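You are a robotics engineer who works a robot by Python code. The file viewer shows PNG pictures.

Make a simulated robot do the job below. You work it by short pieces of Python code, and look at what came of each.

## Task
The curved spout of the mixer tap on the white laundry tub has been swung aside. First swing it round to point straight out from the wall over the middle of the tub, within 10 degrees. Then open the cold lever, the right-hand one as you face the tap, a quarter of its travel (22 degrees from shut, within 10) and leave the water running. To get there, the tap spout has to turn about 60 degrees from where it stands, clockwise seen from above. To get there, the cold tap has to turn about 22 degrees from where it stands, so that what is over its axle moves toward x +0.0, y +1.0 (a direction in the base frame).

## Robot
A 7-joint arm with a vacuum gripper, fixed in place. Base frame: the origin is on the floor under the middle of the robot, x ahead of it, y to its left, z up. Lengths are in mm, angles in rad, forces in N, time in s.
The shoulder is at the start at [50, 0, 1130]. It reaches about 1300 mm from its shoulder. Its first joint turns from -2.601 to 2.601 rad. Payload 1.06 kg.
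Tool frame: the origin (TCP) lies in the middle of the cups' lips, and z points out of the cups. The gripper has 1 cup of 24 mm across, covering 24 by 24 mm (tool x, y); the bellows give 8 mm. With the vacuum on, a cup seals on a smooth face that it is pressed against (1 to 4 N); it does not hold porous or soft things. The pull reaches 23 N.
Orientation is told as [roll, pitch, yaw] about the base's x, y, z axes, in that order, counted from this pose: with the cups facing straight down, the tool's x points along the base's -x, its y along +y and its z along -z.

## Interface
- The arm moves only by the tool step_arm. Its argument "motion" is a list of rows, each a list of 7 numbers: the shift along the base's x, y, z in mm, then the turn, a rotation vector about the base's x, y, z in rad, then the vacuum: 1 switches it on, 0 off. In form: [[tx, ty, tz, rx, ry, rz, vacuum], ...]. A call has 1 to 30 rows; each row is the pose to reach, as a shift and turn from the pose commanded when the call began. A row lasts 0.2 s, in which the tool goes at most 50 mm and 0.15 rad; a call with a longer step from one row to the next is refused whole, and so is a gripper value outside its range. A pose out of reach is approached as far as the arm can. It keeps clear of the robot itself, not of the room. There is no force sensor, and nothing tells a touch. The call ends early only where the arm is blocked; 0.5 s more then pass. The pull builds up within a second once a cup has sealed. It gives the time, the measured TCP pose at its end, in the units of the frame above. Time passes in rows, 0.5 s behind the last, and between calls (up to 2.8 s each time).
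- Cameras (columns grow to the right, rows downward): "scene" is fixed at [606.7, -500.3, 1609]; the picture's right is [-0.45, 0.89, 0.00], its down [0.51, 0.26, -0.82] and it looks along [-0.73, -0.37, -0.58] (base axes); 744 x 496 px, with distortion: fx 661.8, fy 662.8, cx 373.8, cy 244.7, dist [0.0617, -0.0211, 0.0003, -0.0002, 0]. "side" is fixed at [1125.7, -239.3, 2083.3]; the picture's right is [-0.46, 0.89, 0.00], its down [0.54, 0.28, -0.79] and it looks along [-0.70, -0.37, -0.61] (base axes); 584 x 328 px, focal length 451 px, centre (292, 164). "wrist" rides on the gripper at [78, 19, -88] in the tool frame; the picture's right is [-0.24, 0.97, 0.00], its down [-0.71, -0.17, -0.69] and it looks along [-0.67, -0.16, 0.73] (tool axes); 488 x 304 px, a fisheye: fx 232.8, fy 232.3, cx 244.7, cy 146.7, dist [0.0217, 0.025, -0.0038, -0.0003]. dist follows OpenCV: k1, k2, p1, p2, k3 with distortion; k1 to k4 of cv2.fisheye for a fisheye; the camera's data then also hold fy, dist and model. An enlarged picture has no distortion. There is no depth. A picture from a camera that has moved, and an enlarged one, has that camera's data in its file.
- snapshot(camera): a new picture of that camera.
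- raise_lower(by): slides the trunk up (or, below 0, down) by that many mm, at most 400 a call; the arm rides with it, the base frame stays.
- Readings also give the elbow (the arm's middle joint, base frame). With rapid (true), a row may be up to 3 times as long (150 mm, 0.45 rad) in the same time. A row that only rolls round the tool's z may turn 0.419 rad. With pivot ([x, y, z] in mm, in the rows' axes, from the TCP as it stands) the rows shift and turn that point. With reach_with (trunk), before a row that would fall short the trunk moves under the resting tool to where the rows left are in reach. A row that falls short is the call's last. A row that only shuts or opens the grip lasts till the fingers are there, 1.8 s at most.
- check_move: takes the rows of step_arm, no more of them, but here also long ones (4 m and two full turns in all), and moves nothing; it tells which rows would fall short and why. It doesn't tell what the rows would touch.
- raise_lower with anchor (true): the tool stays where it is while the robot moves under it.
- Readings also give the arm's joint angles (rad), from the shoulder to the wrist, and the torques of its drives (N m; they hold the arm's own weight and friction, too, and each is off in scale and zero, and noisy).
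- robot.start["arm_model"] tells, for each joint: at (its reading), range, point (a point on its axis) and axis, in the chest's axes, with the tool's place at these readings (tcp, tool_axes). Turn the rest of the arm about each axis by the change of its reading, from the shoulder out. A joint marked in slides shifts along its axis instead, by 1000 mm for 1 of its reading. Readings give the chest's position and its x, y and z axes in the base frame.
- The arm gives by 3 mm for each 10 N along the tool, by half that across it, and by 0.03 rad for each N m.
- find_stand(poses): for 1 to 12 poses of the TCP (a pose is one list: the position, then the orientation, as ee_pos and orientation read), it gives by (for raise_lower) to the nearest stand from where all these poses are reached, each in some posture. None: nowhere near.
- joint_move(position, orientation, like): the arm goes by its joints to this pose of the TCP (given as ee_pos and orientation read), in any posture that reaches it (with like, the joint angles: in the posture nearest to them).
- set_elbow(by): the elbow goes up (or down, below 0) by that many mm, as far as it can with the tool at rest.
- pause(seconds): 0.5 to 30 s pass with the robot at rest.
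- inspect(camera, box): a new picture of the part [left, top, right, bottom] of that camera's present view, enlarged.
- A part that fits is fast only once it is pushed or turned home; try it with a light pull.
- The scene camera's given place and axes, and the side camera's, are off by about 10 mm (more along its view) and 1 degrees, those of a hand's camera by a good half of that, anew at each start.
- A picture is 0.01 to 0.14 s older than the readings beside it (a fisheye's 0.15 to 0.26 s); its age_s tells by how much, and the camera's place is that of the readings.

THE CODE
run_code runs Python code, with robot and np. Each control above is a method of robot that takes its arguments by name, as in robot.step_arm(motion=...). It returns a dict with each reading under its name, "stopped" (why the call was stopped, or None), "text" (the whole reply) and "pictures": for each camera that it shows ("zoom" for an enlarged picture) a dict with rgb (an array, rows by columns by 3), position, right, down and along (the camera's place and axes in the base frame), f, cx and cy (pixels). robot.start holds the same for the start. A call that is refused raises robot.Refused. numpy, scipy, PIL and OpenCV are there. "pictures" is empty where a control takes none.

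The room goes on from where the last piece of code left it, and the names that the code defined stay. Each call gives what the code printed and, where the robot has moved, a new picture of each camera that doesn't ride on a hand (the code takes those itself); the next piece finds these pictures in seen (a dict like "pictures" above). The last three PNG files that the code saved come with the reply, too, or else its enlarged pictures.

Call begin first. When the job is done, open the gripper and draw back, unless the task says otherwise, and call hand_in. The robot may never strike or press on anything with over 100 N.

Request:
begin()

```text
The code runs in /workdir/runs/start0.
clock: 0.0
ee_pos: [-44.0, -939.8, 1202.7]
orientation: [0.0, -0.001, 0.0]
joint angles: [1.67, 1.847, 0.271, 0.23, 0.0, -1.847, -1.67]
joint torques: [-0.73, 25.92, 7.54, 3.58, -0.15, 0.31, 0.35]
elbow: [-35.6, -841.5, 1368.3]
trunk travel left (down, up): [-625.0, 85.0]
chest position: [-0.3, -0.5, 1129.8]
chest axes: [[1.0, -0.0002, 0.0001], [0.0002, 1.0, 0.0001], [-0.0001, -0.0001, 1.0]]
at 0 s; pictures: scene, side
```

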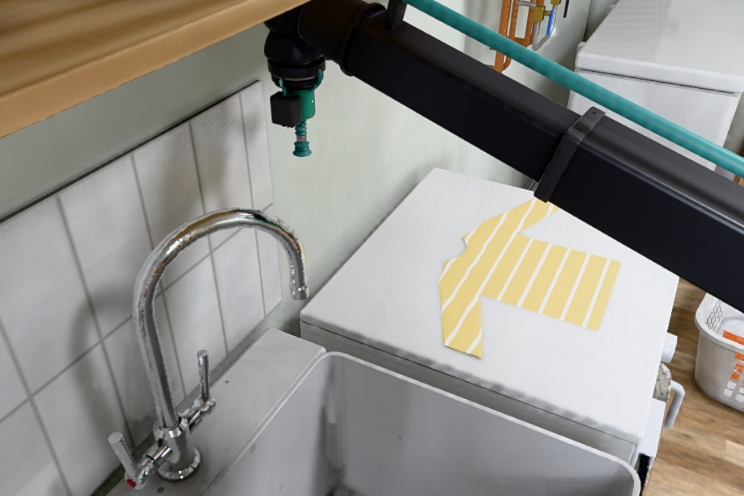

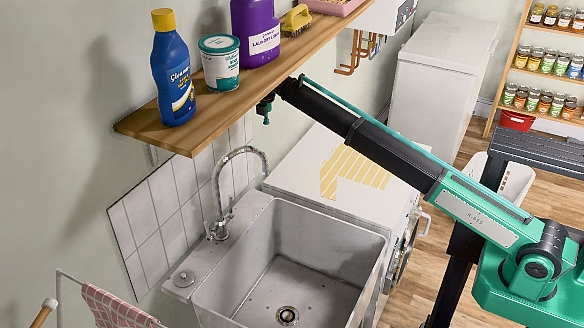

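```python
import numpy as np, cv2, pprint
from PIL import Image
s=robot.start
for k,v in s.items():
    if k!='pictures': print(k, v)
for k,v in s['pictures'].items():
    print(k,{a:b for a,b in v.items() if a!='rgb'})
w=robot.snapshot(camera='wrist')
print(w['text'])
pw=w['pictures']['wrist']
print({a:b for a,b in pw.items() if a!='rgb'})
Image.fromarray(pw['rgb']).resize((976,608),Image.LANCZOS).save('w0.png')
z=robot.inspect(camera='scene',box=[60,190,360,496])
print({a:b for a,b in z['pictures']['zoom'].items() if a!='rgb'})
Image.fromarray(z['pictures']['zoom']['rgb']).save('z0.png')
z2=robot.inspect(camera='side',box=[170,130,290,260])
Image.fromarray(z2['pictures']['zoom']['rgb']).save('z1.png')
print({a:b for a,b in z2['pictures']['zoom'].items() if a!='rgb'})
```

```text
stopped None
text clock: 0.0
ee_pos: [-44.0, -939.8, 1202.7]
orientation: [0.0, -0.001, 0.0]
joint angles: [1.67, 1.847, 0.271, 0.23, 0.0, -1.847, -1.67]
joint torques: [-0.73, 25.92, 7.54, 3.58, -0.15, 0.31, 0.35]
elbow: [-35.6, -841.5, 1368.3]
trunk travel left (down, up): [-625.0, 85.0]
chest position: [-0.3, -0.5, 1129.8]
chest axes: [[1.0, -0.0002, 0.0001], [0.0002, 1.0, 0.0001], [-0.0001, -0.0001, 1.0]]
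clock 0.0
ee_pos [-44.0, -939.8, 1202.7]
orientation [0.0, -0.001, 0.0]
joint angles [1.67, 1.847, 0.271, 0.23, 0.0, -1.847, -1.67]
joint torques [-0.73, 25.92, 7.54, 3.58, -0.15, 0.31, 0.35]
elbow [-35.6, -841.5, 1368.3]
trunk travel left (down, up) [-625.0, 85.0]
chest position [-0.3, -0.5, 1129.8]
chest axes [[1.0, -0.0002, 0.0001], [0.0002, 1.0, 0.0001], [-0.0001, -0.0001, 1.0]]
arm_model {'at': [1.67063, 1.84621, 0.26983, 0.23003, 0.0, -1.84621, -1.67045], 'range': [[-2.56563, 2.56563], [0.66323, 2.40855], [0.0, 0.31416], [0.0, 0.31416], [-2.86234, 2.86234], [-2.00713, 2.00713], [-3.00197, 3.00197]], 'point': [[50.1, 0.1, -129.9], [50.1, 0.1, 0.1], [-10.3, -602.9, 171.4], [-34.3, -842.3, 239.4], [-34.3, -842.3, 239.4], [-43.9, -938.0, 266.6], [-43.9, -938.0, 201.6]], 'axis': [[-0.0001, -0.0001, -1.0], [-0.995, 0.0997, 0.0001], [-0.0959, -0.9575, 0.272], [-0.0959, -0.9575, 0.272], [-0.0959, -0.9575, 0.272], [-0.995, 0.0997, 0.0001], [-0.0001, -0.0001, -1.0]], 'slides': [False, False, True, True, False, False, False], 'tcp': [-43.9, -938.0, 73.6], 'tool_axes': [[-1.0, 0.0002, 0.0001], [0.0002, 1.0, -0.0001], [-0.0001, -0.0001, -1.0]]}
scene {'position': array([ 606.7, -500.3, 1609. ]), 'right': array([-0.4541,  0.8909,  0.    ]), 'down': array([ 0.5127,  0.2613, -0.8178]), 'along': array([-0.7286, -0.3714, -0.5755]), 'f': 661.8, 'cx': 373.8, 'cy': 244.7, 'fy': 662.8, 'dist': array([ 0.0617, -0.0211,  0.0003, -0.0002,  0.    ]), 'model': 'radial', 'age_s': 0.09}
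wrist {'position': array([-122.2, -917.8, 1289.8]), 'right': array([2.351e-01, 9.720e-01, 2.000e-04]), 'down': array([ 0.7081, -0.1714,  0.685 ]), 'along': array([ 0.6659, -0.1608, -0.7285]), 'f': 232.8, 'cx': 244.7, 'cy': 146.7, 'fy': 232.3, 'dist': array([ 0.0217,  0.025 , -0.0038, -0.0003]), 'model': 'fisheye', 'age_s': 0.252}
side {'position': array([1125.7, -239.3, 2083.3]), 'right': array([-0.4617,  0.887 ,  0.    ]), 'down': array([ 0.5398,  0.281 , -0.7935]), 'along': array([-0.7038, -0.3664, -0.6086]), 'f': 450.6, 'cx': 292.0, 'cy': 164.0, 'age_s': 0.111}
taken
{'position': array([-122.2, -917.8, 1289.8]), 'right': array([2.351e-01, 9.720e-01, 2.000e-04]), 'down': array([ 0.7081, -0.1714,  0.685 ]), 'along': array([ 0.6659, -0.1608, -0.7285]), 'f': 232.8, 'cx': 244.7, 'cy': 146.7, 'fy': 232.3, 'dist': array([ 0.0217,  0.025 , -0.0038, -0.0003]), 'model': 'fisheye', 'age_s': 0.252}
{'position': array([ 606.7, -500.3, 1609. ]), 'right': array([-0.4541,  0.8909,  0.    ]), 'down': array([ 0.5127,  0.2613, -0.8178]), 'along': array([-0.7286, -0.3714, -0.5755]), 'f': 1091.5, 'cx': 614.3, 'cy': 89.9, 'age_s': 0.09}
{'position': array([1125.7, -239.3, 2083.3]), 'right': array([-0.4617,  0.887 ,  0.    ]), 'down': array([ 0.5398,  0.281 , -0.7935]), 'along': array([-0.7038, -0.3664, -0.6086]), 'f': 1136.9, 'cx': 448.4, 'cy': 85.8, 'age_s': 0.111}
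at 0 s; pictures: w0.png, z0.png, z1.png
```

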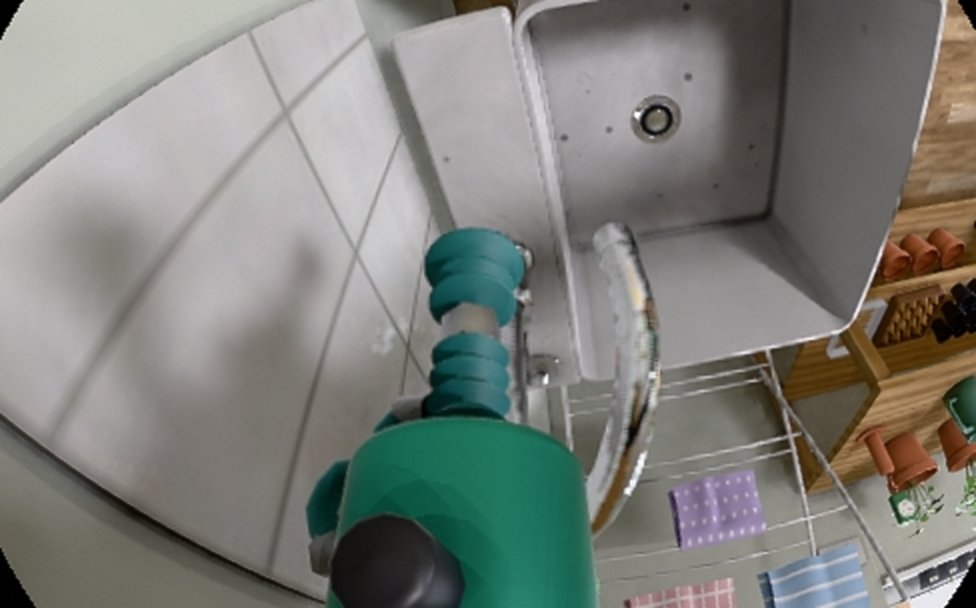

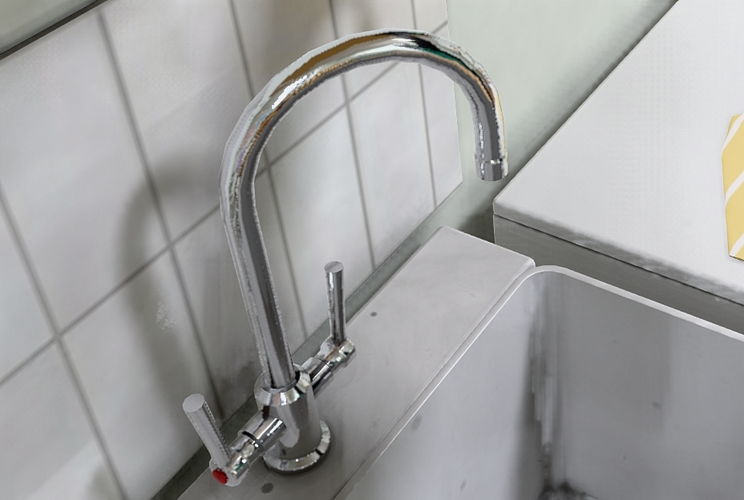

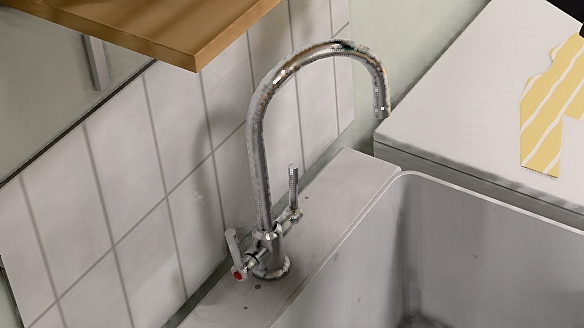

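```python
from scipy.spatial.transform import Rotation as Rot
from scipy.optimize import least_squares
def Kmat(p): return np.array([[p['f'],0,p['cx']],[0,p.get('fy',p['f']),p['cy']],[0,0,1.]])
def Rc(p): return np.array([p['right'],p['down'],p['along']],float)
def ray(p,u,v):
    pt=np.array([[[u,v]]],float)
    if p.get('model')=='fisheye':
        x=(u-p['cx'])/p['f']; y=(v-p['cy'])/p['fy']; td=np.hypot(x,y); k=p['dist']; t=td
        for _ in range(30): t=td/(1+k[0]*t**2+k[1]*t**4+k[2]*t**6+k[3]*t**8)
        d=np.array([np.sin(t)*x/td,np.sin(t)*y/td,np.cos(t)])
    elif p.get('model')=='radial':
        n=cv2.undistortPoints(pt,Kmat(p),np.array(p['dist'],float))[0,0]; d=np.array([n[0],n[1],1])
    else:
        d=np.array([(u-p['cx'])/p['f'],(v-p['cy'])/p.get('fy',p['f']),1])
    d=Rc(p).T@d
    return np.array(p['position'],float),d/np.linalg.norm(d)
def proj(p,P):
    P=np.atleast_2d(np.array(P,float)); c=(P-p['position'])@Rc(p).T
    if p.get('model')=='fisheye':
        r=np.hypot(c[:,0],c[:,1]); t=np.arctan2(r,c[:,2]); k=p['dist']
        td=t*(1+k[0]*t**2+k[1]*t**4+k[2]*t**6+k[3]*t**8)
        o=np.c_[p['cx']+p['f']*td*c[:,0]/r,p['cy']+p['fy']*td*c[:,1]/r]
    elif p.get('model')=='radial':
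        o=cv2.projectPoints(c,np.zeros(3),np.zeros(3),Kmat(p),np.array(p['dist'],float))[0][:,0]
    else:
        o=np.c_[p['cx']+p['f']*c[:,0]/c[:,2],p['cy']+p.get('fy',p['f'])*c[:,1]/c[:,2]]
    return o
def tri(obs):
    A=np.zeros((3,3));b=np.zeros(3);rs=[ray(*o) for o in obs]
    for o,d in rs:
        M=np.eye(3)-np.outer(d,d);A+=M;b+=M@o
    P=np.linalg.solve(A,b)
    return P.round(1),[round(float(np.linalg.norm(np.cross(P-o,d))),1) for o,d in rs]
def onplane(p,u,v,ax,val):
    o,d=ray(p,u,v);return (o+d*(val-o[ax])/d[ax]).round(1)
S0=s['pictures']['scene'];D0=s['pictures']['side'];Z0=z['pictures']['zoom'];Z1=z2['pictures']['zoom'];W0=pw
print('tcp in scene',proj(S0,s['ee_pos']),proj(D0,s['ee_pos']),proj(W0,s['ee_pos'])*2)
print('spout tip',tri([(Z0,491,172),(Z1,382,113),(W0,610/2,238/2)]))
print('deck corner back',tri([(Z0,443,227),(Z1,345,148),(W0,394/2,36/2)]))
print('deck corner front',tri([(Z0,534,261),(Z1,401,167),(W0,508/2,8/2)]))
print('cold top',tri([(Z0,334,267),(Z1,293,166)]))
print('hot top',tri([(Z0,194,403),(Z1,230,232)]))
print('drain',tri([(D0,287,316),(W0,656/2,118/2)]))
Image.fromarray(robot.inspect(camera='scene',box=[200,0,420,170])['pictures']['zoom']['rgb']).save('a.png')
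Image.fromarray(robot.inspect(camera='side',box=[100,0,400,170])['pictures']['zoom']['rgb']).save('b.png')
```

```text
tcp in scene [[300.68446635 156.1520934 ]] [[269.33016304 127.89010229]] [[477.60594223 291.37412169]]
spout tip (array([  57. , -891.5, 1067.7]), [6.2, 11.5, 7.0])
deck corner back (array([  -53.6, -1032. ,   861.2]), [5.2, 13.8, 11.6])
deck corner front (array([ -52.3, -925.6,  864.8]), [7.6, 13.7, 10.0])
cold top (array([  115.7, -1020.4,   960.8]), [8.1, 8.1])
hot top (array([  289.1, -1002.7,   985.7]), [8.4, 8.4])
drain (array([ 220.8, -718.8,  558.6]), [11.9, 11.9])
at 0 s; pictures: a.png, b.png
```

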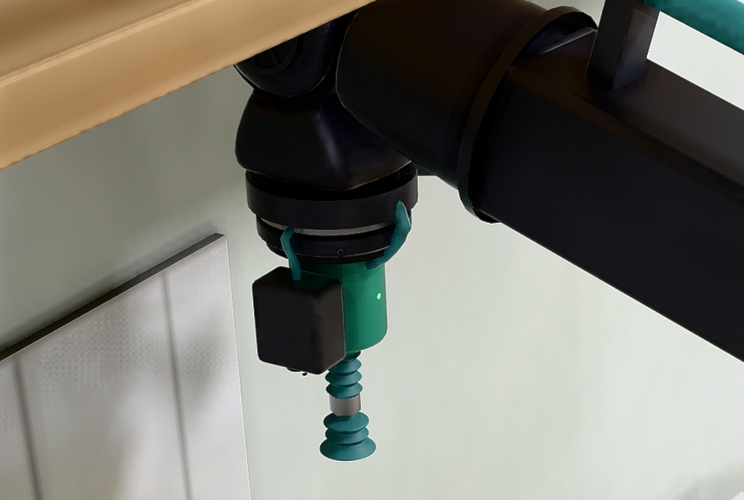

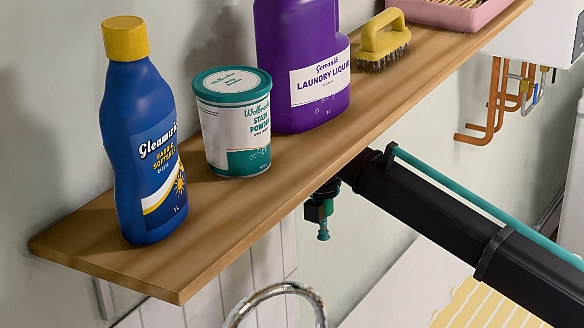

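```python
R0=np.diag([-1.,1,-1])
def Rof(o): return Rot.from_euler('xyz',o).as_matrix()@R0
def ori(R): return Rot.from_matrix(R@R0.T).as_euler('xyz')
last=dict(s)
cmdP=np.array(s['ee_pos'],float);cmdR=Rof([0,0,0])
def show(r):
    print('stop',r['stopped'],'pos',r['ee_pos'],'ori',r['orientation'],'q',r['joint angles'],'tq',r['joint torques'],'chest z',r['chest position'][2])
def rows_for(way,step=30,rstep=0.12,vac=0):
    rows=[];P0=cmdP.copy();Ra=cmdR.copy()
    for P1,R1 in way:
        P1=np.array(P1,float); R1=Ra if R1 is None else R1
        rv=Rot.from_matrix(R1@Ra.T).as_rotvec()
        n=max(1,int(np.ceil(max(np.linalg.norm(P1-P0)/step,np.linalg.norm(rv)/rstep))))
        for i in range(1,n+1):
            P=P0+(P1-P0)*i/n;R=Rot.from_rotvec(rv*i/n).as_matrix()@Ra
            rows.append((P,R))
        P0=P1;Ra=R1
    return rows
def rel(rows,vac=0): return [[*map(float,P-cmdP),*map(float,Rot.from_matrix(R@cmdR.T).as_rotvec()),vac] for P,R in rows]
def go(way,step=30,rstep=0.12,vac=0,quiet=False):
    global cmdP,cmdR,last
    rows=rows_for(way,step,rstep)
    while rows:
        ch,rows=rows[:30],rows[30:]
        r=robot.step_arm(motion=rel(ch,vac));last=r
        if r['stopped']:
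            print(r['text']);cmdP=np.array(r['ee_pos'],float);cmdR=Rof(r['orientation']);return r
        cmdP,cmdR=ch[-1][0].copy(),ch[-1][1].copy()
    if not quiet: show(r)
    return r
def chk(way):
    r=robot.check_move(motion=rel([(np.array(P,float),R) for P,R in way]));print(r['text'])
W={}
def wshot(name,sc=2):
    robot.pause(seconds=0.5)
    p=robot.snapshot(camera='wrist')['pictures']['wrist'];W[name]=p
    Image.fromarray(p['rgb']).resize((488*sc,304*sc),Image.LANCZOS).save(name+'.png');return p
def zoom(cam,box,name):
    p=robot.inspect(camera=cam,box=box)['pictures']['zoom'];W[name]=p
    Image.fromarray(p['rgb']).save(name+'.png');return p
r=go([([-44,-800,1200],None)])
print(r['text'])
wshot('w1')
go([([60,-780,1200],Rof([0,0,-0.9]))])
wshot('w2')
```

```text
stop None pos [-45.0, -799.6, 1199.2] ori [0.0, -0.001, 0.0] q [1.688, 1.887, 0.202, 0.164, 0.0, -1.887, -1.688] tq [-0.69, 21.39, 8.63, 4.36, -0.13, 0.22, 0.34] chest z 1129.8
clock: 1.5
ee_pos: [-45.0, -799.6, 1199.2]
orientation: [0.0, -0.001, 0.0]
joint angles: [1.688, 1.887, 0.202, 0.164, 0.0, -1.887, -1.688]
joint torques: [-0.69, 21.39, 8.63, 4.36, -0.13, 0.22, 0.34]
elbow: [-32.8, -702.3, 1358.0]
joints allow a turn about the tool's z of: [4.538, -1.222]
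trunk travel left (down, up): [-625.0, 85.0]
chest position: [-0.3, -0.7, 1129.8]
chest axes: [[1.0, 0.0, 0.0001], [0.0, 1.0, 0.0003], [-0.0001, -0.0003, 1.0]]
stop None pos [59.7, -777.9, 1201.8] ori [0.003, 0.002, -0.902] q [1.559, 1.899, 0.19, 0.154, 0.002, -1.902, -0.658] tq [-0.31, 20.46, 8.86, 4.38, -0.02, 0.31, 0.36] chest z 1129.8
at 5 s; pictures: scene, side, w1.png, w2.png
```

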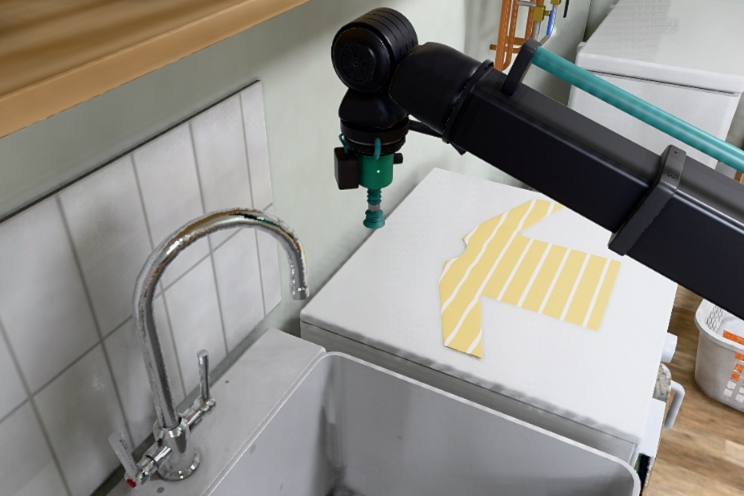

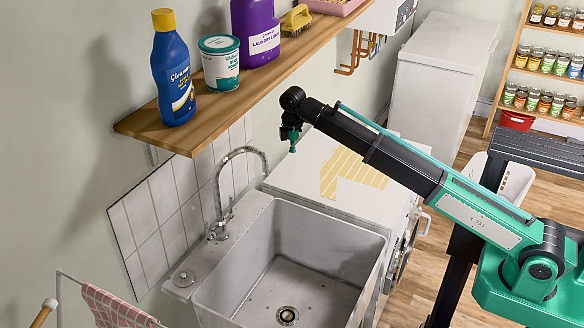

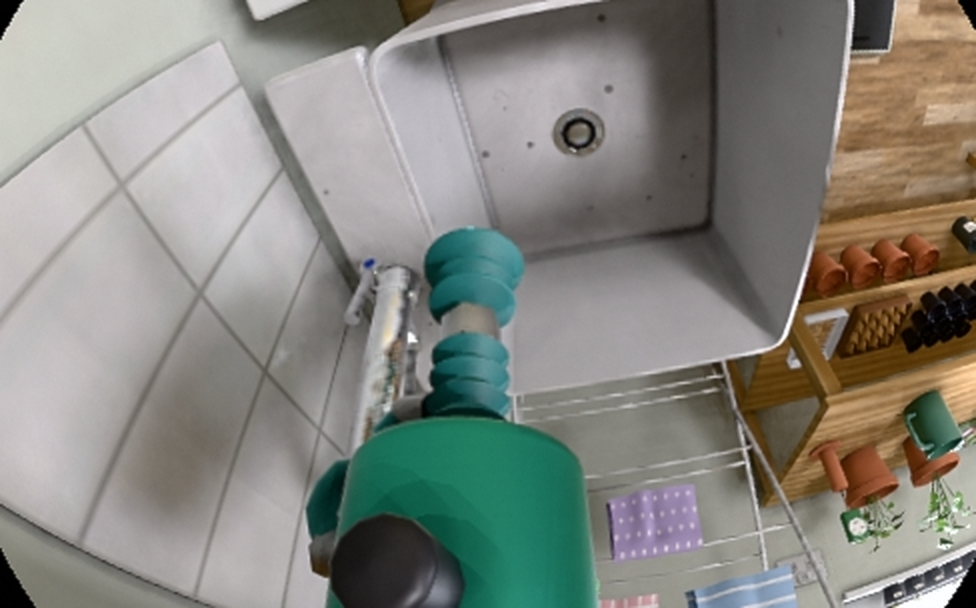

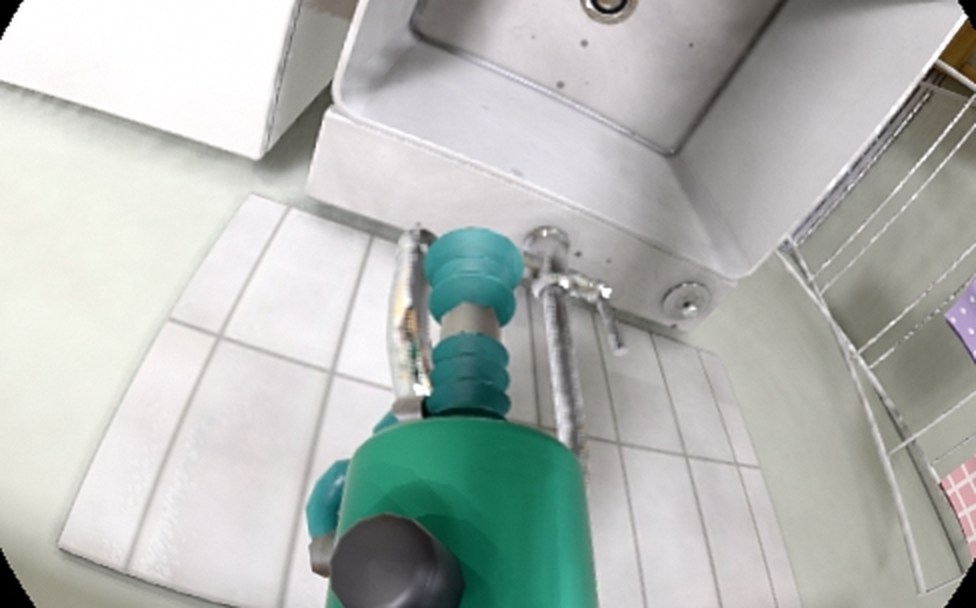

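```python
def Rx(a): return Rot.from_rotvec([a,0,0]).as_matrix()
def Ry(a): return Rot.from_rotvec([0,a,0]).as_matrix()
def Rz(a): return Rot.from_rotvec([0,0,a]).as_matrix()
d2r=np.pi/180
Ra=Rx(-30*d2r)@Rof([0,0,-np.pi/2+0.24])
print(Ra)
chk([([150,-790,1220],Ra)])
go([([150,-790,1220],Ra)])
wshot('w3')
Rb=Rx(-50*d2r)@Rof([0,0,-np.pi/2+0.24])
go([([190,-770,1100],Rb)])
wshot('w4')
```

```text
[[-0.23770263  0.97133797  0.        ]
 [ 0.84120336  0.20585651 -0.5       ]
 [-0.48566899 -0.11885131 -0.8660254 ]]
every row is in reach
stop None pos [150.0, -788.5, 1221.6] ori [-0.138, -0.513, -1.291] q [1.428, 1.925, 0.15, 0.113, -0.073, -1.401, -0.106] tq [-0.76, 18.79, 10.08, 5.16, -0.12, 0.61, 0.35] chest z 1129.8
stop None pos [189.9, -768.5, 1100.9] ori [-0.279, -0.841, -1.206] q [1.347, 1.716, 0.099, 0.065, -0.223, -0.866, 0.049] tq [-0.31, 17.51, 3.91, 0.93, -0.26, 0.89, 0.42] chest z 1129.8
at 9 s; pictures: scene, side, w3.png, w4.png
```

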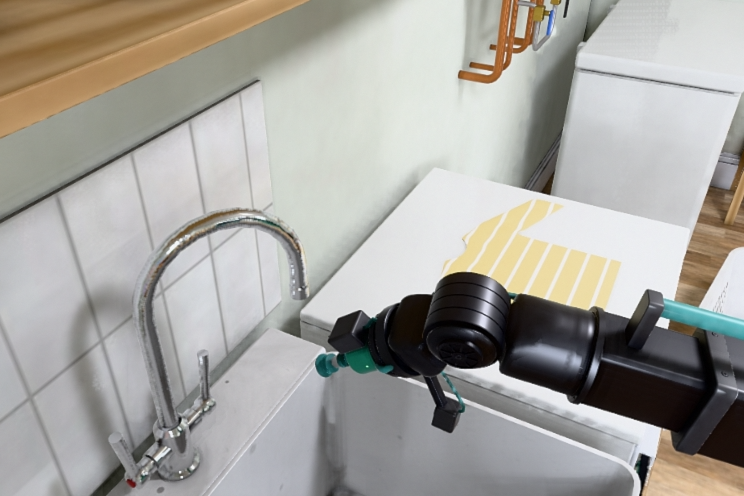

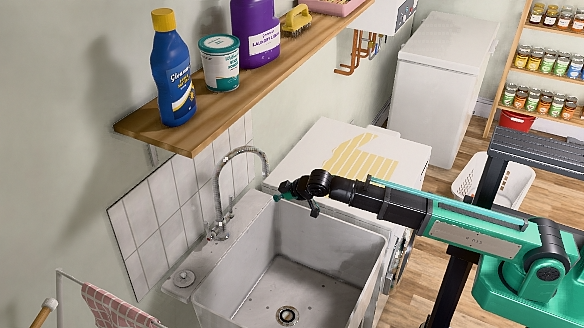

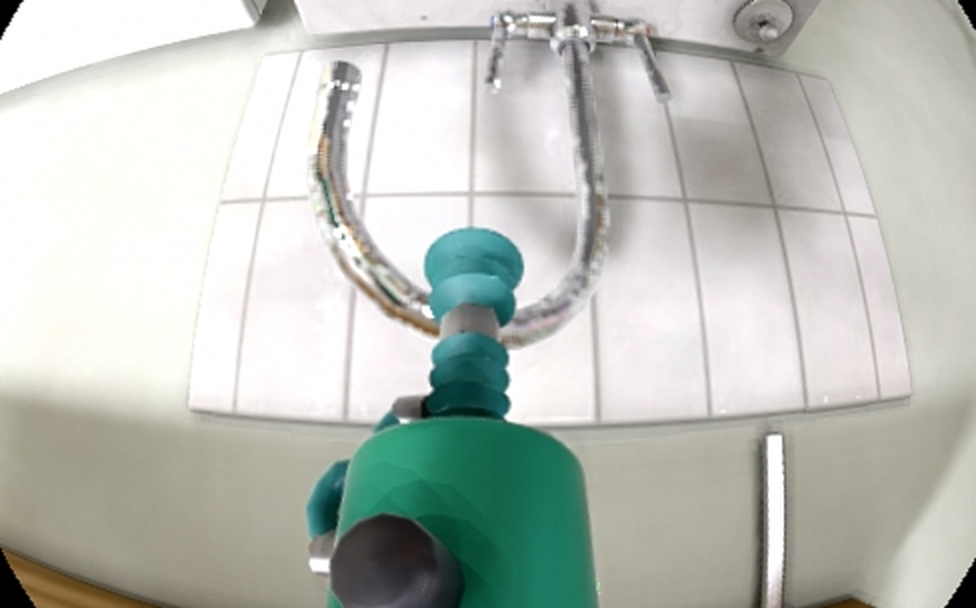

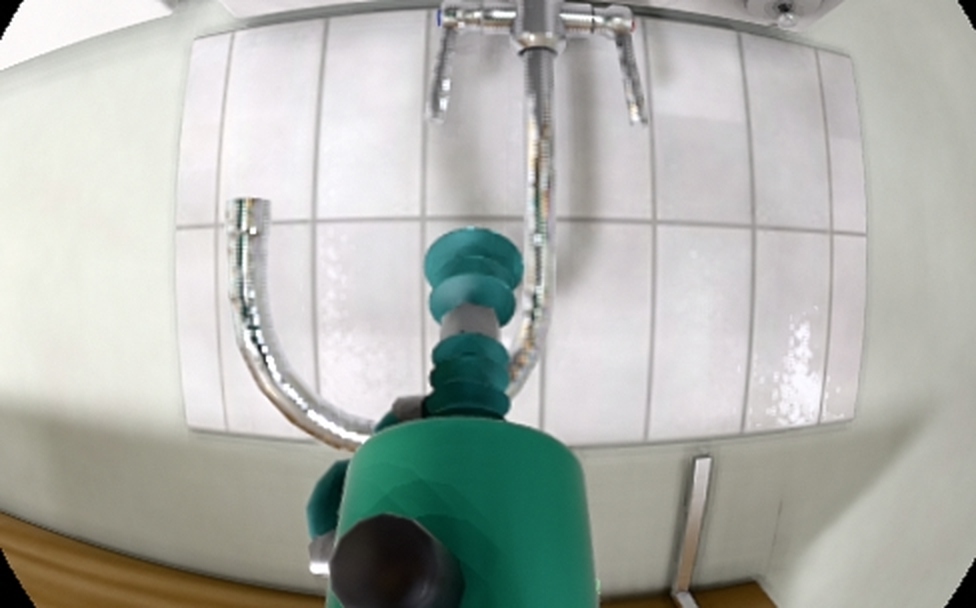

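```python
Rb2=Rx(-25*d2r)@Rof([0,0,-np.pi/2+0.24])
go([([190,-800,1060],Rb2)])
wshot('w5')
p=zoom('wrist',[190,20,350,120],'w5z')
print({a:b for a,b in p.items() if a!='rgb'})
p=zoom('scene',[90,335,240,496],'s5z')
```

```text
stop None pos [189.1, -797.6, 1059.7] ori [-0.11, -0.424, -1.307] q [1.379, 1.714, 0.145, 0.112, -0.082, -1.286, -0.042] tq [-1.16, 19.53, 3.61, 0.76, -0.24, 0.69, 0.45] chest z 1129.8
{'position': array([ 188.5, -687.8, 1105. ]), 'right': array([ 1.0e+00,  2.3e-03, -5.0e-04]), 'down': array([ 0.0013, -0.3698,  0.9291]), 'along': array([ 0.0019, -0.9291, -0.3698]), 'f': 611.3, 'cx': 161.0, 'cy': 476.3, 'age_s': 0.252}
at 11 s; pictures: scene, side, w5.png, w5z.png, s5z.png
```

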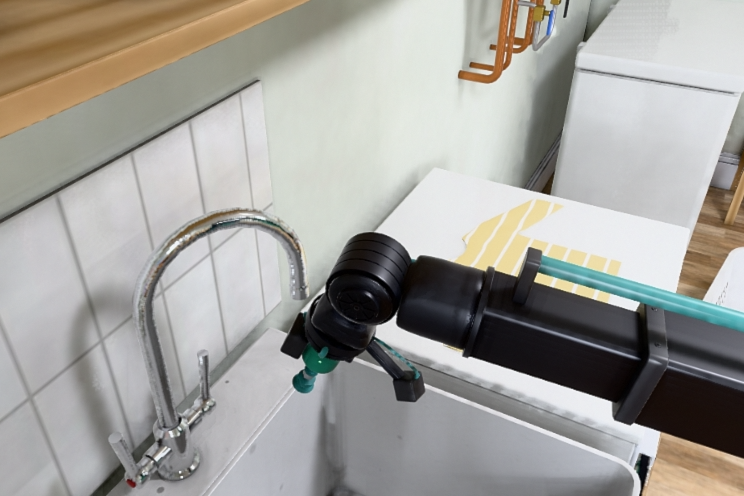

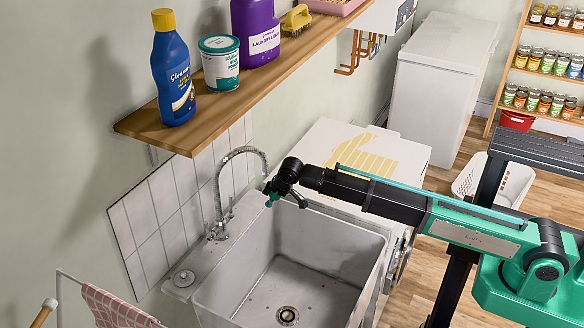

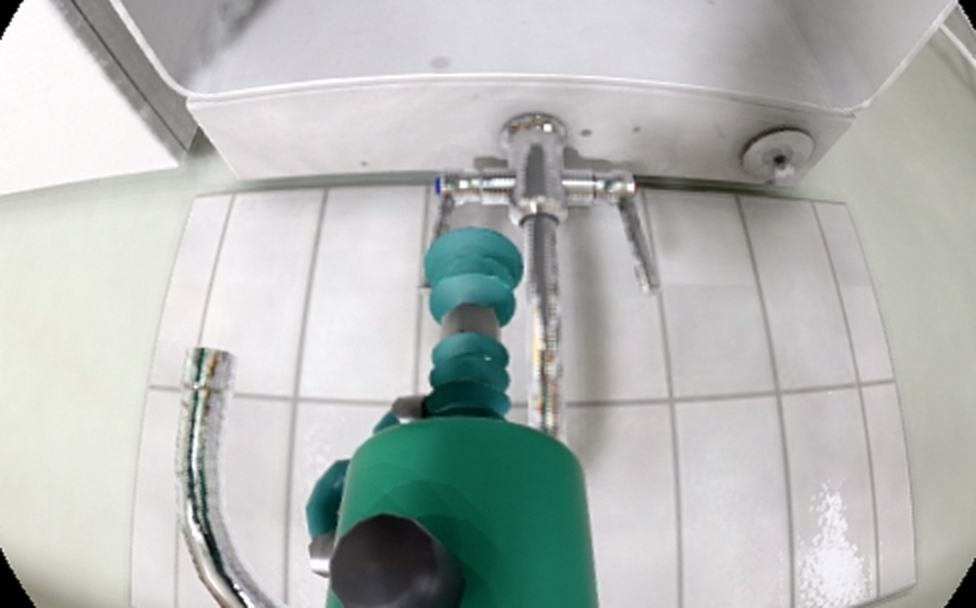

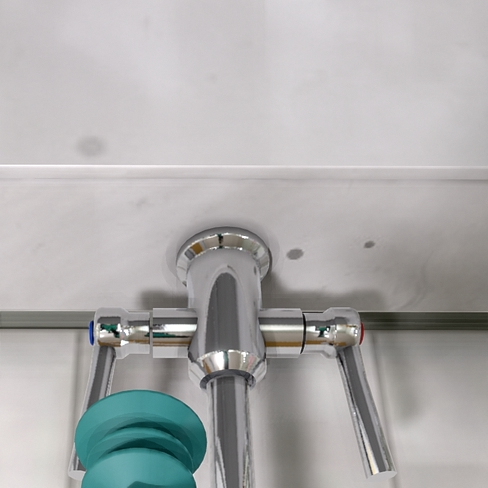

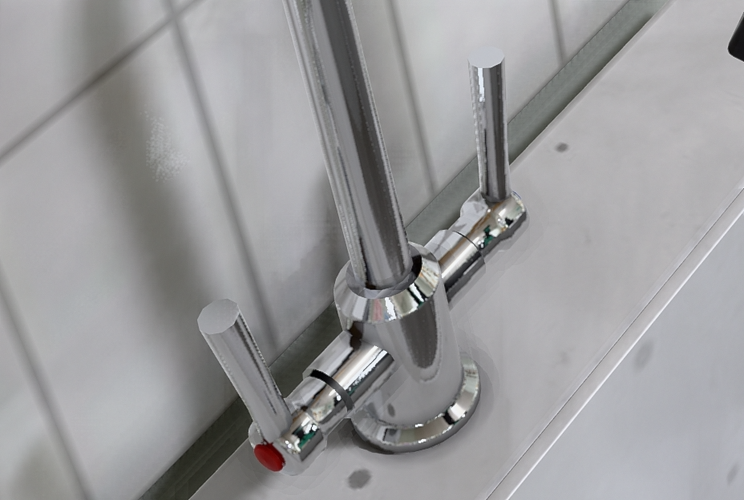

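```python
W['w0']=W0;W['S']=S0;W['D']=D0;W['Z0']=Z0;W['Z1']=Z1
grp={'S':'scene','Z0':'scene','s5z':'scene','D':'side','Z1':'side'}
view={'w5z':'w5'}
half={'w0','w1','w2','w3','w4','w5'}
OB={
'A':{'S':(261,81),'w2':(57,546),'w3':(188,409),'w4':(186,429)},
'B':{'S':(281,300),'Z0':(462,182),'Z1':(354,121),'w1':(220,40),'w2':(251,194),'w3':(262,53),'w4':(192,38),'w5':(196,196)},
'C':{'D':(107,209),'w3':(912,398),'w4':(856,421),'w5':(918,584)},
'Dd':{'D':(138,302),'w3':(828,79),'w4':(851,55),'w2':(717,353),'w5':(846,203)},
'M0':{'Z0':(447,22),'w0':(250,32),'w1':(85,124),'w2':(169,319),'w3':(222,201),'w4':(176,228),'w5':(149,387)},
'X1':{'w0':(286,110),'w1':(122,183),'w2':(219,336),'w3':(264,200)},
'X2':{'Z0':(347,101),'w0':(357,256),'w1':(201,292),'w2':(333,372),'w3':(366,195),'w4':(316,220),'w5':(295,399)},
'X3':{'Z0':(268,166),'w1':(264,371),'w3':(471,193),'w4':(423,216)},
'X5':{'Z0':(58,337),'w2':(619,443),'w3':(686,199),'w4':(654,221),'w5':(672,401)},
'X6':{'w2':(688,456),'w3':(775,206),'w4':(751,227),'w5':(779,393)},
'X7':{'w2':(738,463),'w3':(845,212),'w4':(830,232),'w5':(861,384)},
'spot1':{'Z0':(374,314),'s5z':(561,147),'w0':(446,159),'w1':(326,191),'w3':(424,17),'w5':(364,163),'Z1':(332,215)},
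'spot2':{'Z0':(267,488),'s5z':(359,479),'w2':(578,254),'w5':(586,132),'w5z':(294,254),'Z1':(258,286)},
'spot3':{'w2':(609,260),'w5':(637,129),'w5z':(369,244),'Z1':(241,305)},
'drain':{'D':(287,315),'w0':(656,118),'w1':(578,131),'w2':(607,-1)},
'deckb':{'Z0':(443,227),'Z1':(345,148),'w0':(394,36),'w1':(265,86),'w2':(306,193),'w5':(238,180)},
'tip':{'Z0':(492,174),'Z1':(382,114),'w3':(344,72),'w4':(248,201),'w5':(211,352)},
'coldtop':{'Z0':(334,267),'s5z':(486,57),'Z1':(293,166),'w3':(493,87),'w4':(436,119),'w1':(352,320)},
'hottop':{'Z0':(194,403),'s5z':(218,316),'Z1':(230,232),'w2':(621,351),'w3':(663,96),'w4':(639,122),'w5':(650,291),'w5z':(381,474)},
'red':{'Z0':(219,477),'s5z':(268,457),'Z1':(237,276),'w5z':(362,333),'w5':(638,188),'w4':(633,21)},
'blue':{'w1':(369,263),'w5z':(91,333),'w5':(437,185),'w4':(440,17)},
'collar':{'s5z':(381,272),'w5z':(227,378),'w4':(538,53),'w5':(541,220)},
}
KN=[('S',(302,154),[-44,-939.8,1202.7]),('S',(374,223),[59.7,-777.9,1201.8]),('S',(323,366),[189.9,-768.5,1100.9]),('S',(302,384),[189.1,-797.6,1059.7])]
def corr(p,c):
    q=dict(p);R=Rc(p).T
    q['position']=np.array(p['position'])+R@c[:3];R=R@Rot.from_rotvec(c[3:]).as_matrix()
    q['right'],q['down'],q['along']=R[:,0],R[:,1],R[:,2];return q
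def px(n,uv): return np.array(uv,float)/(2 if n in half else 1)
def BA(verbose=True):
    global CAL,PT,VC
    names=list(OB);views=sorted({view.get(n,n) for o in OB.values() for n in o if n not in grp})
    x0=np.r_[np.zeros(18+6*len(views)),np.concatenate([tri([(W[n],*px(n,uv)) for n,uv in OB[k].items()])[0] for k in names])]
    used={n for o in OB.values() for n in o}|{k[0] for k in KN}
    def unpack(x):
        cal={'scene':x[0:6],'side':x[6:12],'wrist':x[12:18]};vc={v:x[18+6*i:24+6*i] for i,v in enumerate(views)}
        P=x[18+6*len(views):].reshape(-1,3)
        cams={n:corr(W[n],cal[grp[n]] if n in grp else cal['wrist']+vc[view.get(n,n)]) for n in used}
        return cal,vc,P,cams
    def f(x,pr=False):
        cal,vc,P,cams=unpack(x);r=[]
        for k,Pk in zip(names,P):
            e={n:(proj(cams[n],Pk)[0]-px(n,uv)) for n,uv in OB[k].items()}
            for n in e: r+=list(e[n]/(0.7 if n in half else 1.3))
            if pr: print(k,Pk.round(1),{n:round(float(np.linalg.norm(v)),1) for n,v in e.items()})
        for n,uv,Pk in KN:
            e=proj(cams[n],Pk)[0]-px(n,uv);r+=list(e/1.5)
            if pr: print('kn',e.round(1))
        for g,sg in (('scene',1),('side',1),('wrist',.55)): r+=list(cal[g]/(sg*np.array([10,10,15,.017,.017,.017])))
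        for v in views: r+=list(vc[v]/np.array([.7,.7,.7,.002,.002,.002]))
        return np.array(r)
    sol=least_squares(f,x0,loss='soft_l1',x_scale='jac',max_nfev=40)
    CAL,VC,P,_=unpack(sol.x);PT=dict(zip(names,P))
    if verbose: f(sol.x,True);print({k:v.round(3) for k,v in CAL.items()})
KN.append(('w5',(474,261),[189.1,-797.6,1059.7])) if False else None
BA()
```

```text
A [ -108.5 -1039.7  1260.5] {'S': 1.1, 'w2': 0.5, 'w3': 0.5, 'w4': 0.4}
B [ -109.9 -1042.6   862.7] {'S': 0.5, 'Z0': 0.5, 'Z1': 0.2, 'w1': 0.8, 'w2': 0.7, 'w3': 1.7, 'w4': 0.4, 'w5': 0.6}
C [  593.6 -1043.6  1262.5] {'D': 0.7, 'w3': 0.8, 'w4': 0.6, 'w5': 0.8}
Dd [  589.6 -1041.6   860.7] {'D': 0.1, 'w3': 0.5, 'w4': 0.1, 'w2': 1.3, 'w5': 0.2}
M0 [ -108.3 -1041.6  1061. ] {'Z0': 0.3, 'w0': 0.2, 'w1': 0.5, 'w2': 0.4, 'w3': 0.2, 'w4': 0.2, 'w5': 0.3}
X1 [  -61.6 -1041.6  1061.1] {'w0': 0.2, 'w1': 0.2, 'w2': 0.0, 'w3': 0.7}
X2 [   41.3 -1042.1  1060.8] {'Z0': 2.0, 'w0': 1.1, 'w1': 0.5, 'w2': 0.5, 'w3': 0.4, 'w4': 1.0, 'w5': 0.5}
X3 [  137.6 -1043.7  1059.8] {'Z0': 0.5, 'w1': 0.6, 'w3': 0.2, 'w4': 0.7}
X5 [  337.8 -1042.2  1060.3] {'Z0': 0.6, 'w2': 0.2, 'w3': 0.4, 'w4': 0.2, 'w5': 0.5}
X6 [  437.7 -1039.   1061.9] {'w2': 0.7, 'w3': 0.3, 'w4': 1.3, 'w5': 0.3}
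X7 [  534.1 -1037.7  1061.5] {'w2': 0.1, 'w3': 0.1, 'w4': 0.9, 'w5': 0.5}
spot1 [   84.4 -1009.7   860.5] {'Z0': 0.8, 's5z': 0.4, 'w0': 0.2, 'w1': 0.2, 'w3': 0.2, 'w5': 0.3, 'Z1': 30.7}
spot2 [ 270.  -970.   860.5] {'Z0': 0.5, 's5z': 1.2, 'w2': 0.1, 'w5': 0.2, 'w5z': 2.2, 'Z1': 0.7}
spot3 [ 311.  -964.7  859.5] {'w2': 0.9, 'w5': 0.1, 'w5z': 0.1, 'Z1': 3.3}
drain [ 225.1 -705.9  552.9] {'D': 0.6, 'w0': 0.3, 'w1': 0.3, 'w2': 1.8}
deckb [  -47.4 -1022.3   858.1] {'Z0': 1.5, 'Z1': 0.3, 'w0': 1.7, 'w1': 0.1, 'w2': 0.2, 'w5': 1.5}
tip [  65.8 -879.2 1064.9] {'Z0': 1.7, 'Z1': 0.7, 'w3': 0.1, 'w4': 1.0, 'w5': 0.5}
coldtop [ 155.1 -974.7  996.5] {'Z0': 0.5, 's5z': 0.6, 'Z1': 0.6, 'w3': 0.6, 'w4': 0.6, 'w1': 0.7}
hottop [ 303.4 -976.1  994.5] {'Z0': 0.7, 's5z': 0.4, 'Z1': 0.1, 'w2': 0.2, 'w3': 0.5, 'w4': 0.5, 'w5': 0.3, 'w5z': 1.0}
red [ 303.3 -973.8  912.6] {'Z0': 0.4, 's5z': 1.1, 'Z1': 1.0, 'w5z': 0.5, 'w5': 1.4, 'w4': 1.5}
blue [ 155.3 -975.7  911.8] {'w1': 0.2, 'w5z': 0.7, 'w5': 0.7, 'w4': 0.6}
collar [ 229.2 -977.1  940. ] {'s5z': 0.2, 'w5z': 1.3, 'w4': 1.2, 'w5': 0.7}
kn [-1.5 -0.8]
kn [-0.5  0.6]
kn [0.7 0. ]
kn [ 0.5 -0.5]
{'scene': array([-6.400e-02,  5.677e+00, -3.124e+00,  3.000e-03,  2.000e-03,
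       -1.200e-02]), 'side': array([ 7.8790e+00,  1.1441e+01, -2.9100e+00, -2.0000e-03,  4.0000e-03,
       -1.5000e-02]), 'wrist': array([ 3.081e+00,  5.960e+00,  3.820e+00,  1.000e-03,  2.000e-03,
       -1.000e-03])}
at 11 s; pictures: none, as the robot has not moved
```

```python
del OB['spot1']['Z1']
BA(False)
AX=np.array([229.3,-975.8]);RS=190.
def er(th): return np.array([np.cos(th*d2r),np.sin(th*d2r),0])
def et(th): return np.array([np.sin(th*d2r),-np.cos(th*d2r),0])
ez=np.array([0,0,1.])
def spout(th,zc=1105):
    pts=[(0,z) for z in np.arange(940,zc,4)]+[(95-95*np.cos(a),zc+95*np.sin(a)) for a in np.linspace(0,np.pi,70)]+[(190,z) for z in np.arange(zc,1064,-4)]
    return np.array([np.r_[AX,0]+r*er(th)+z*ez for r,z in pts])
def cam(p,g): return corr(p,CAL[g])
def ring(z,r,n=24,c=(0,0)): return np.array([[c[0]+r*np.cos(a),c[1]+r*np.sin(a),z] for a in np.linspace(0,2*np.pi,n)])
def overlay(p,g,curves,name,sc=1):
    im=cv2.resize(p['rgb'],None,fx=sc,fy=sc,interpolation=cv2.INTER_CUBIC).copy();c=cam(p,g)
    for cv,col in curves:
        uv=proj(c,cv)*sc
        cv2.polylines(im,[(uv*16).astype(np.int32)],False,col,1,cv2.LINE_AA,4)
    Image.fromarray(im).save(name+'.png')
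th0=np.degrees(np.arctan2(PT['tip'][1]-AX[1],PT['tip'][0]-AX[0]));print(th0,PT['tip'],PT['collar'])
overlay(Z0,'scene',[(spout(th0),(255,0,0))],'o1')
go([([170,-740,1110],None),([20,-760,1110],Rof([0,0,-np.pi/2]))])
p=zoom('scene',[270,90,490,330],'g1')
T=lambda pts: np.array(last['ee_pos'])+np.array(pts)@Rof(last['orientation']).T
cur=[(T(ring(z,r)),(255,255,0)) for z,r in [(0,12),(-23,8),(-52,20),(-95,38),(-150,42)]]+[(T(ring(-88,5,c=(78,19))),(255,0,0)),(T([[0,0,0],[0,0,-193]]),(255,0,255)),(T([[-20,-20,-50],[-55,-20,-50],[-55,20,-50],[-20,20,-50],[-20,-20,-50]]),(255,0,0))]
overlay(p,'scene',cur,'o2',2)
```

```text
149.4143435367715 [  65.86941785 -879.20263809 1064.96121363] [ 229.21210304 -977.10242745  940.09963354]
stop None pos [19.6, -758.4, 1109.9] ori [0.0, 0.002, -1.573] q [1.611, 1.796, 0.164, 0.133, 0.0, -1.796, -0.038] tq [-0.9, 20.4, 6.13, 2.37, -0.2, 0.37, 0.39] chest z 1129.8
at 13 s; pictures: scene, side, o1.png, g1.png, o2.png
```

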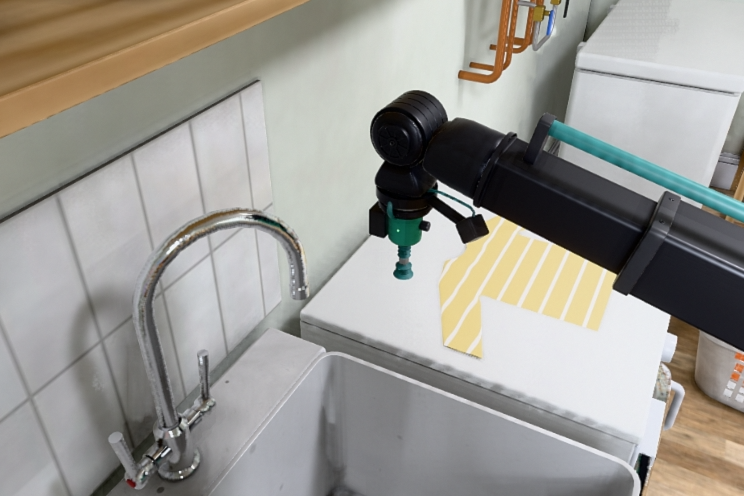

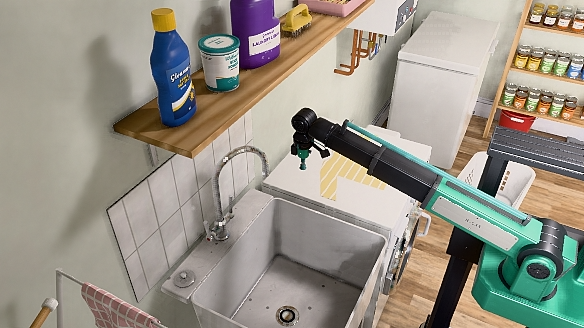

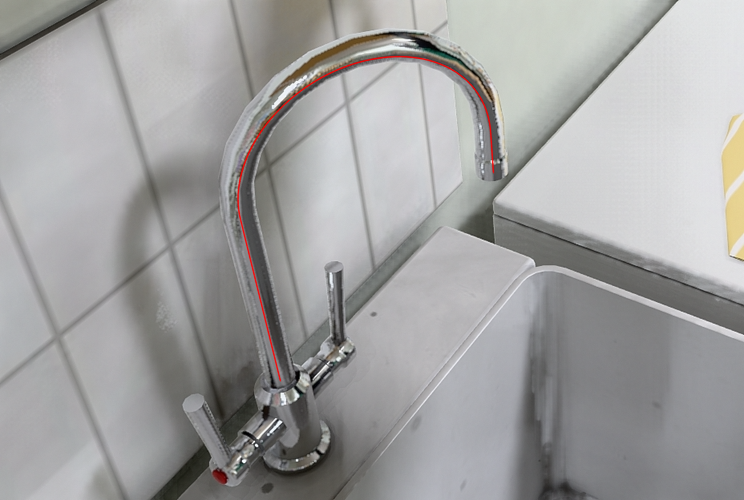

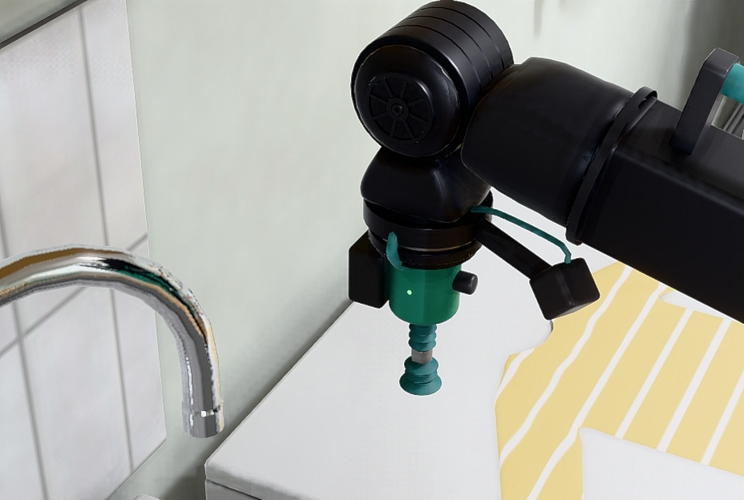

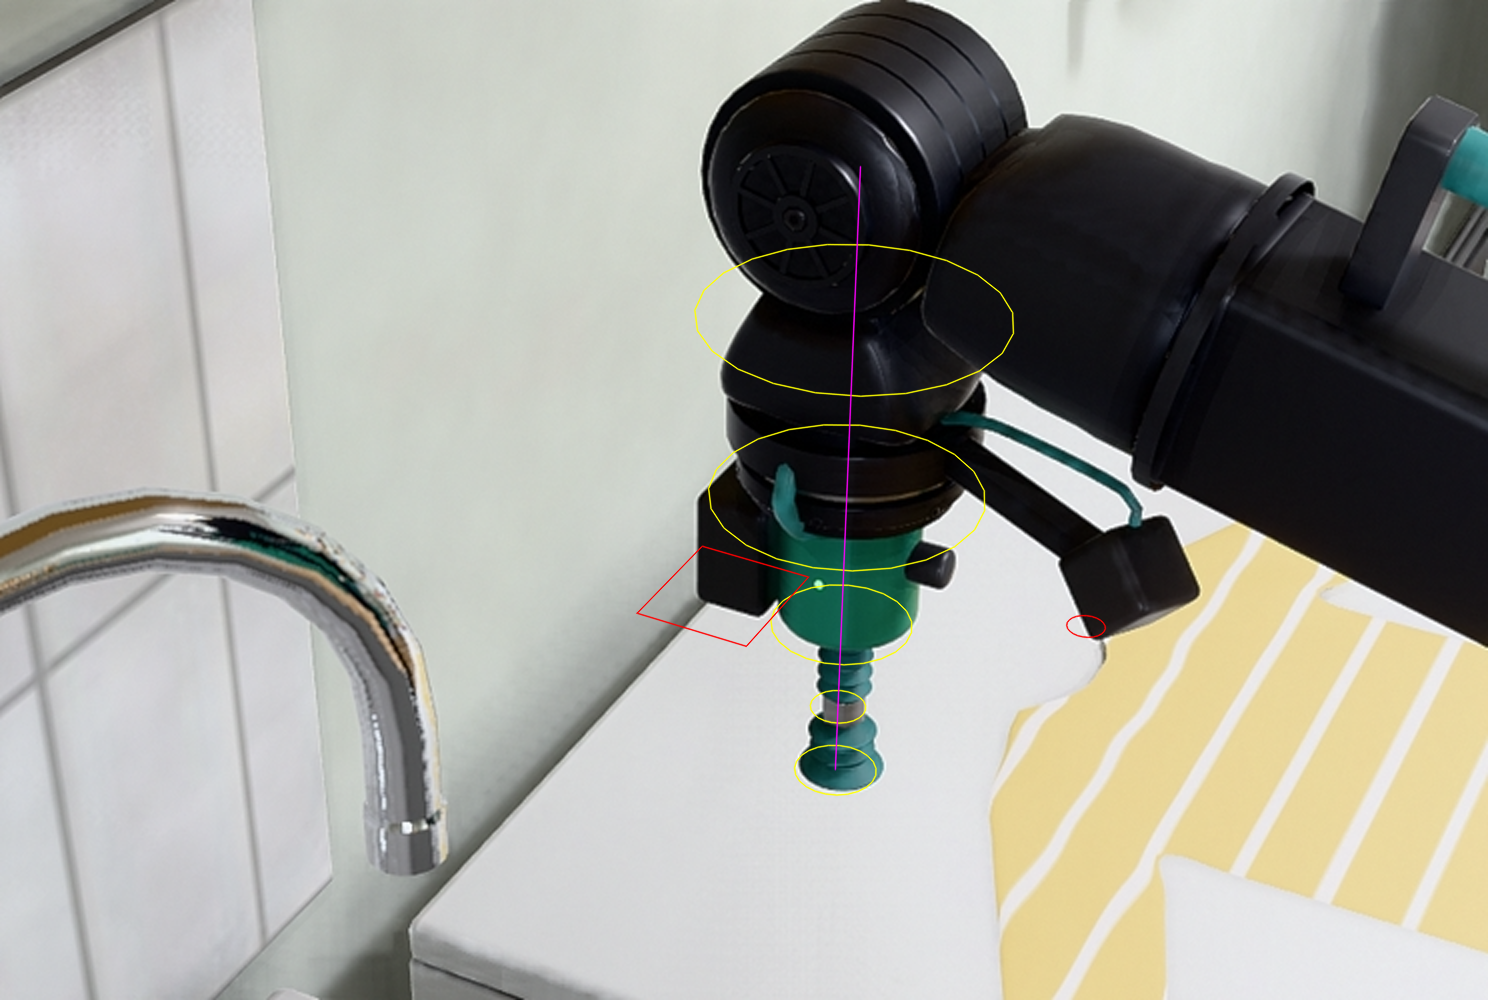

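```python
def spose(th,gap=0,back=0,tilt=25,roll=60,zc=1092,L=25):
    zt=-er(th)*np.cos(tilt*d2r)-ez*np.sin(tilt*d2r)
    dn=er(th)*np.sin(tilt*d2r)-ez*np.cos(tilt*d2r)
    xt=np.cos(roll*d2r)*dn+np.sin(roll*d2r)*et(th)
    R=np.c_[xt,np.cross(zt,xt),zt]
    C=np.r_[AX,zc]+RS*er(th)-(19+gap)*et(th)
    return C+(L-back)*zt,R
SP=[((0,0,z),12) for z in (-4,-12)]+[((0,0,z),8) for z in (-20,-28,-36,-44,-52)]+[((0,0,z),21) for z in (-70,-85)]+[((-35,0,z),24) for z in (-68,-88)]+[((0,0,z),42) for z in (-120,-150)]+[((0,0,-193),62),((88,21,-98),26),((55,13,-110),12)]
def clear(P,R,obst,rad):
    out=[]
    for c,r in SP:
        q=P+R@np.array(c,float);out.append((np.linalg.norm(obst-q,axis=1).min()-r-rad,q[1]-r+1042,q[2]-r-865))
    out=np.array(out);return out[:7,0].min().round(0),out[7:,0].min().round(0),out[:,1].min().round(0),out[:,2].min().round(0)
way=[spose(th0,20,70),spose(th0,20,0)]
for P,R in rows_for(way): print(P.round(0),clear(P,R,spout(th0,1115),11))
print([clear(*spose(t),spout(t,1115),11) for t in (150,120,90)])
chk(way+[spose(t) for t in (150,135,120,105,90)])
```

```text
[  19. -773. 1110.] (np.float64(93.0), np.float64(67.0), np.float64(214.0), np.float64(237.0))
[  18. -786. 1110.] (np.float64(82.0), np.float64(66.0), np.float64(205.0), np.float64(237.0))
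[  17. -800. 1110.] (np.float64(71.0), np.float64(65.0), np.float64(195.0), np.float64(237.0))
[  16. -813. 1110.] (np.float64(61.0), np.float64(66.0), np.float64(186.0), np.float64(237.0))
[  15. -826. 1111.] (np.float64(52.0), np.float64(68.0), np.float64(177.0), np.float64(237.0))
[  14. -839. 1111.] (np.float64(45.0), np.float64(70.0), np.float64(168.0), np.float64(237.0))
[  14. -852. 1111.] (np.float64(39.0), np.float64(73.0), np.float64(158.0), np.float64(237.0))
[  13. -866. 1111.] (np.float64(35.0), np.float64(77.0), np.float64(148.0), np.float64(236.0))
[  12. -879. 1111.] (np.float64(34.0), np.float64(80.0), np.float64(138.0), np.float64(236.0))
[  11. -892. 1111.] (np.float64(36.0), np.float64(81.0), np.float64(128.0), np.float64(236.0))
[  29. -903. 1101.] (np.float64(22.0), np.float64(60.0), np.float64(117.0), np.float64(226.0))
[  47. -913. 1091.] (np.float64(16.0), np.float64(41.0), np.float64(106.0), np.float64(216.0))
[  65. -924. 1081.] (np.float64(18.0), np.float64(24.0), np.float64(95.0), np.float64(206.0))
[(np.float64(-1.0), np.float64(13.0), np.float64(110.0), np.float64(206.0)), (np.float64(-1.0), np.float64(13.0), np.float64(193.0), np.float64(206.0)), (np.float64(-1.0), np.float64(13.0), np.float64(225.0), np.float64(206.0))]
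every row is in reach
at 13 s; pictures: scene, side
```

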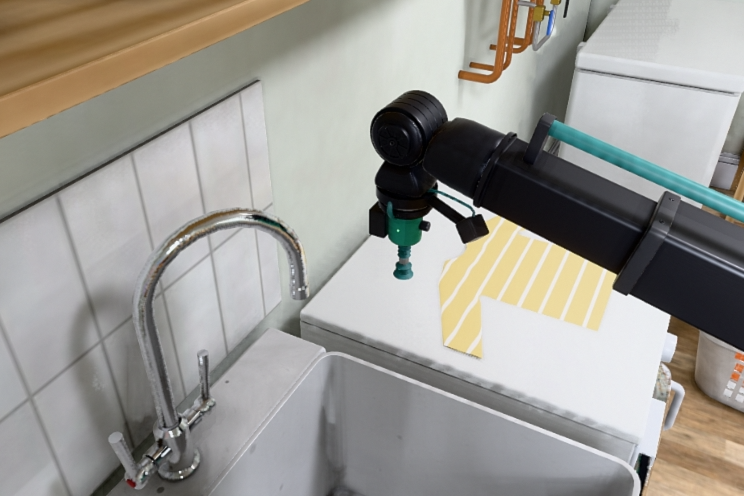

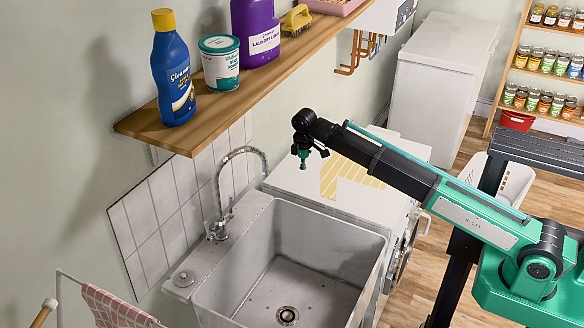

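```python
go([spose(th0,20,70)],step=20,rstep=0.09)
go([spose(th0,20,0)],step=12)
wshot('w6')
p=zoom('scene',[170,170,380,330],'s6')
```

```text
stop None pos [11.0, -893.1, 1111.0] ori [1.078, -0.47, -1.862] q [1.803, 1.646, 0.188, 0.159, 1.1, -1.333, -0.325] tq [-0.98, 22.85, 0.89, -1.29, 0.43, 0.47, 0.46] chest z 1129.8
stop None pos [66.1, -921.7, 1081.4] ori [1.077, -0.47, -1.863] q [1.731, 1.611, 0.197, 0.168, 1.094, -1.255, -0.323] tq [-0.65, 22.96, -0.5, -2.49, 0.51, 0.49, 0.39] chest z 1129.8
at 18 s; pictures: scene, side, w6.png, s6.png
```

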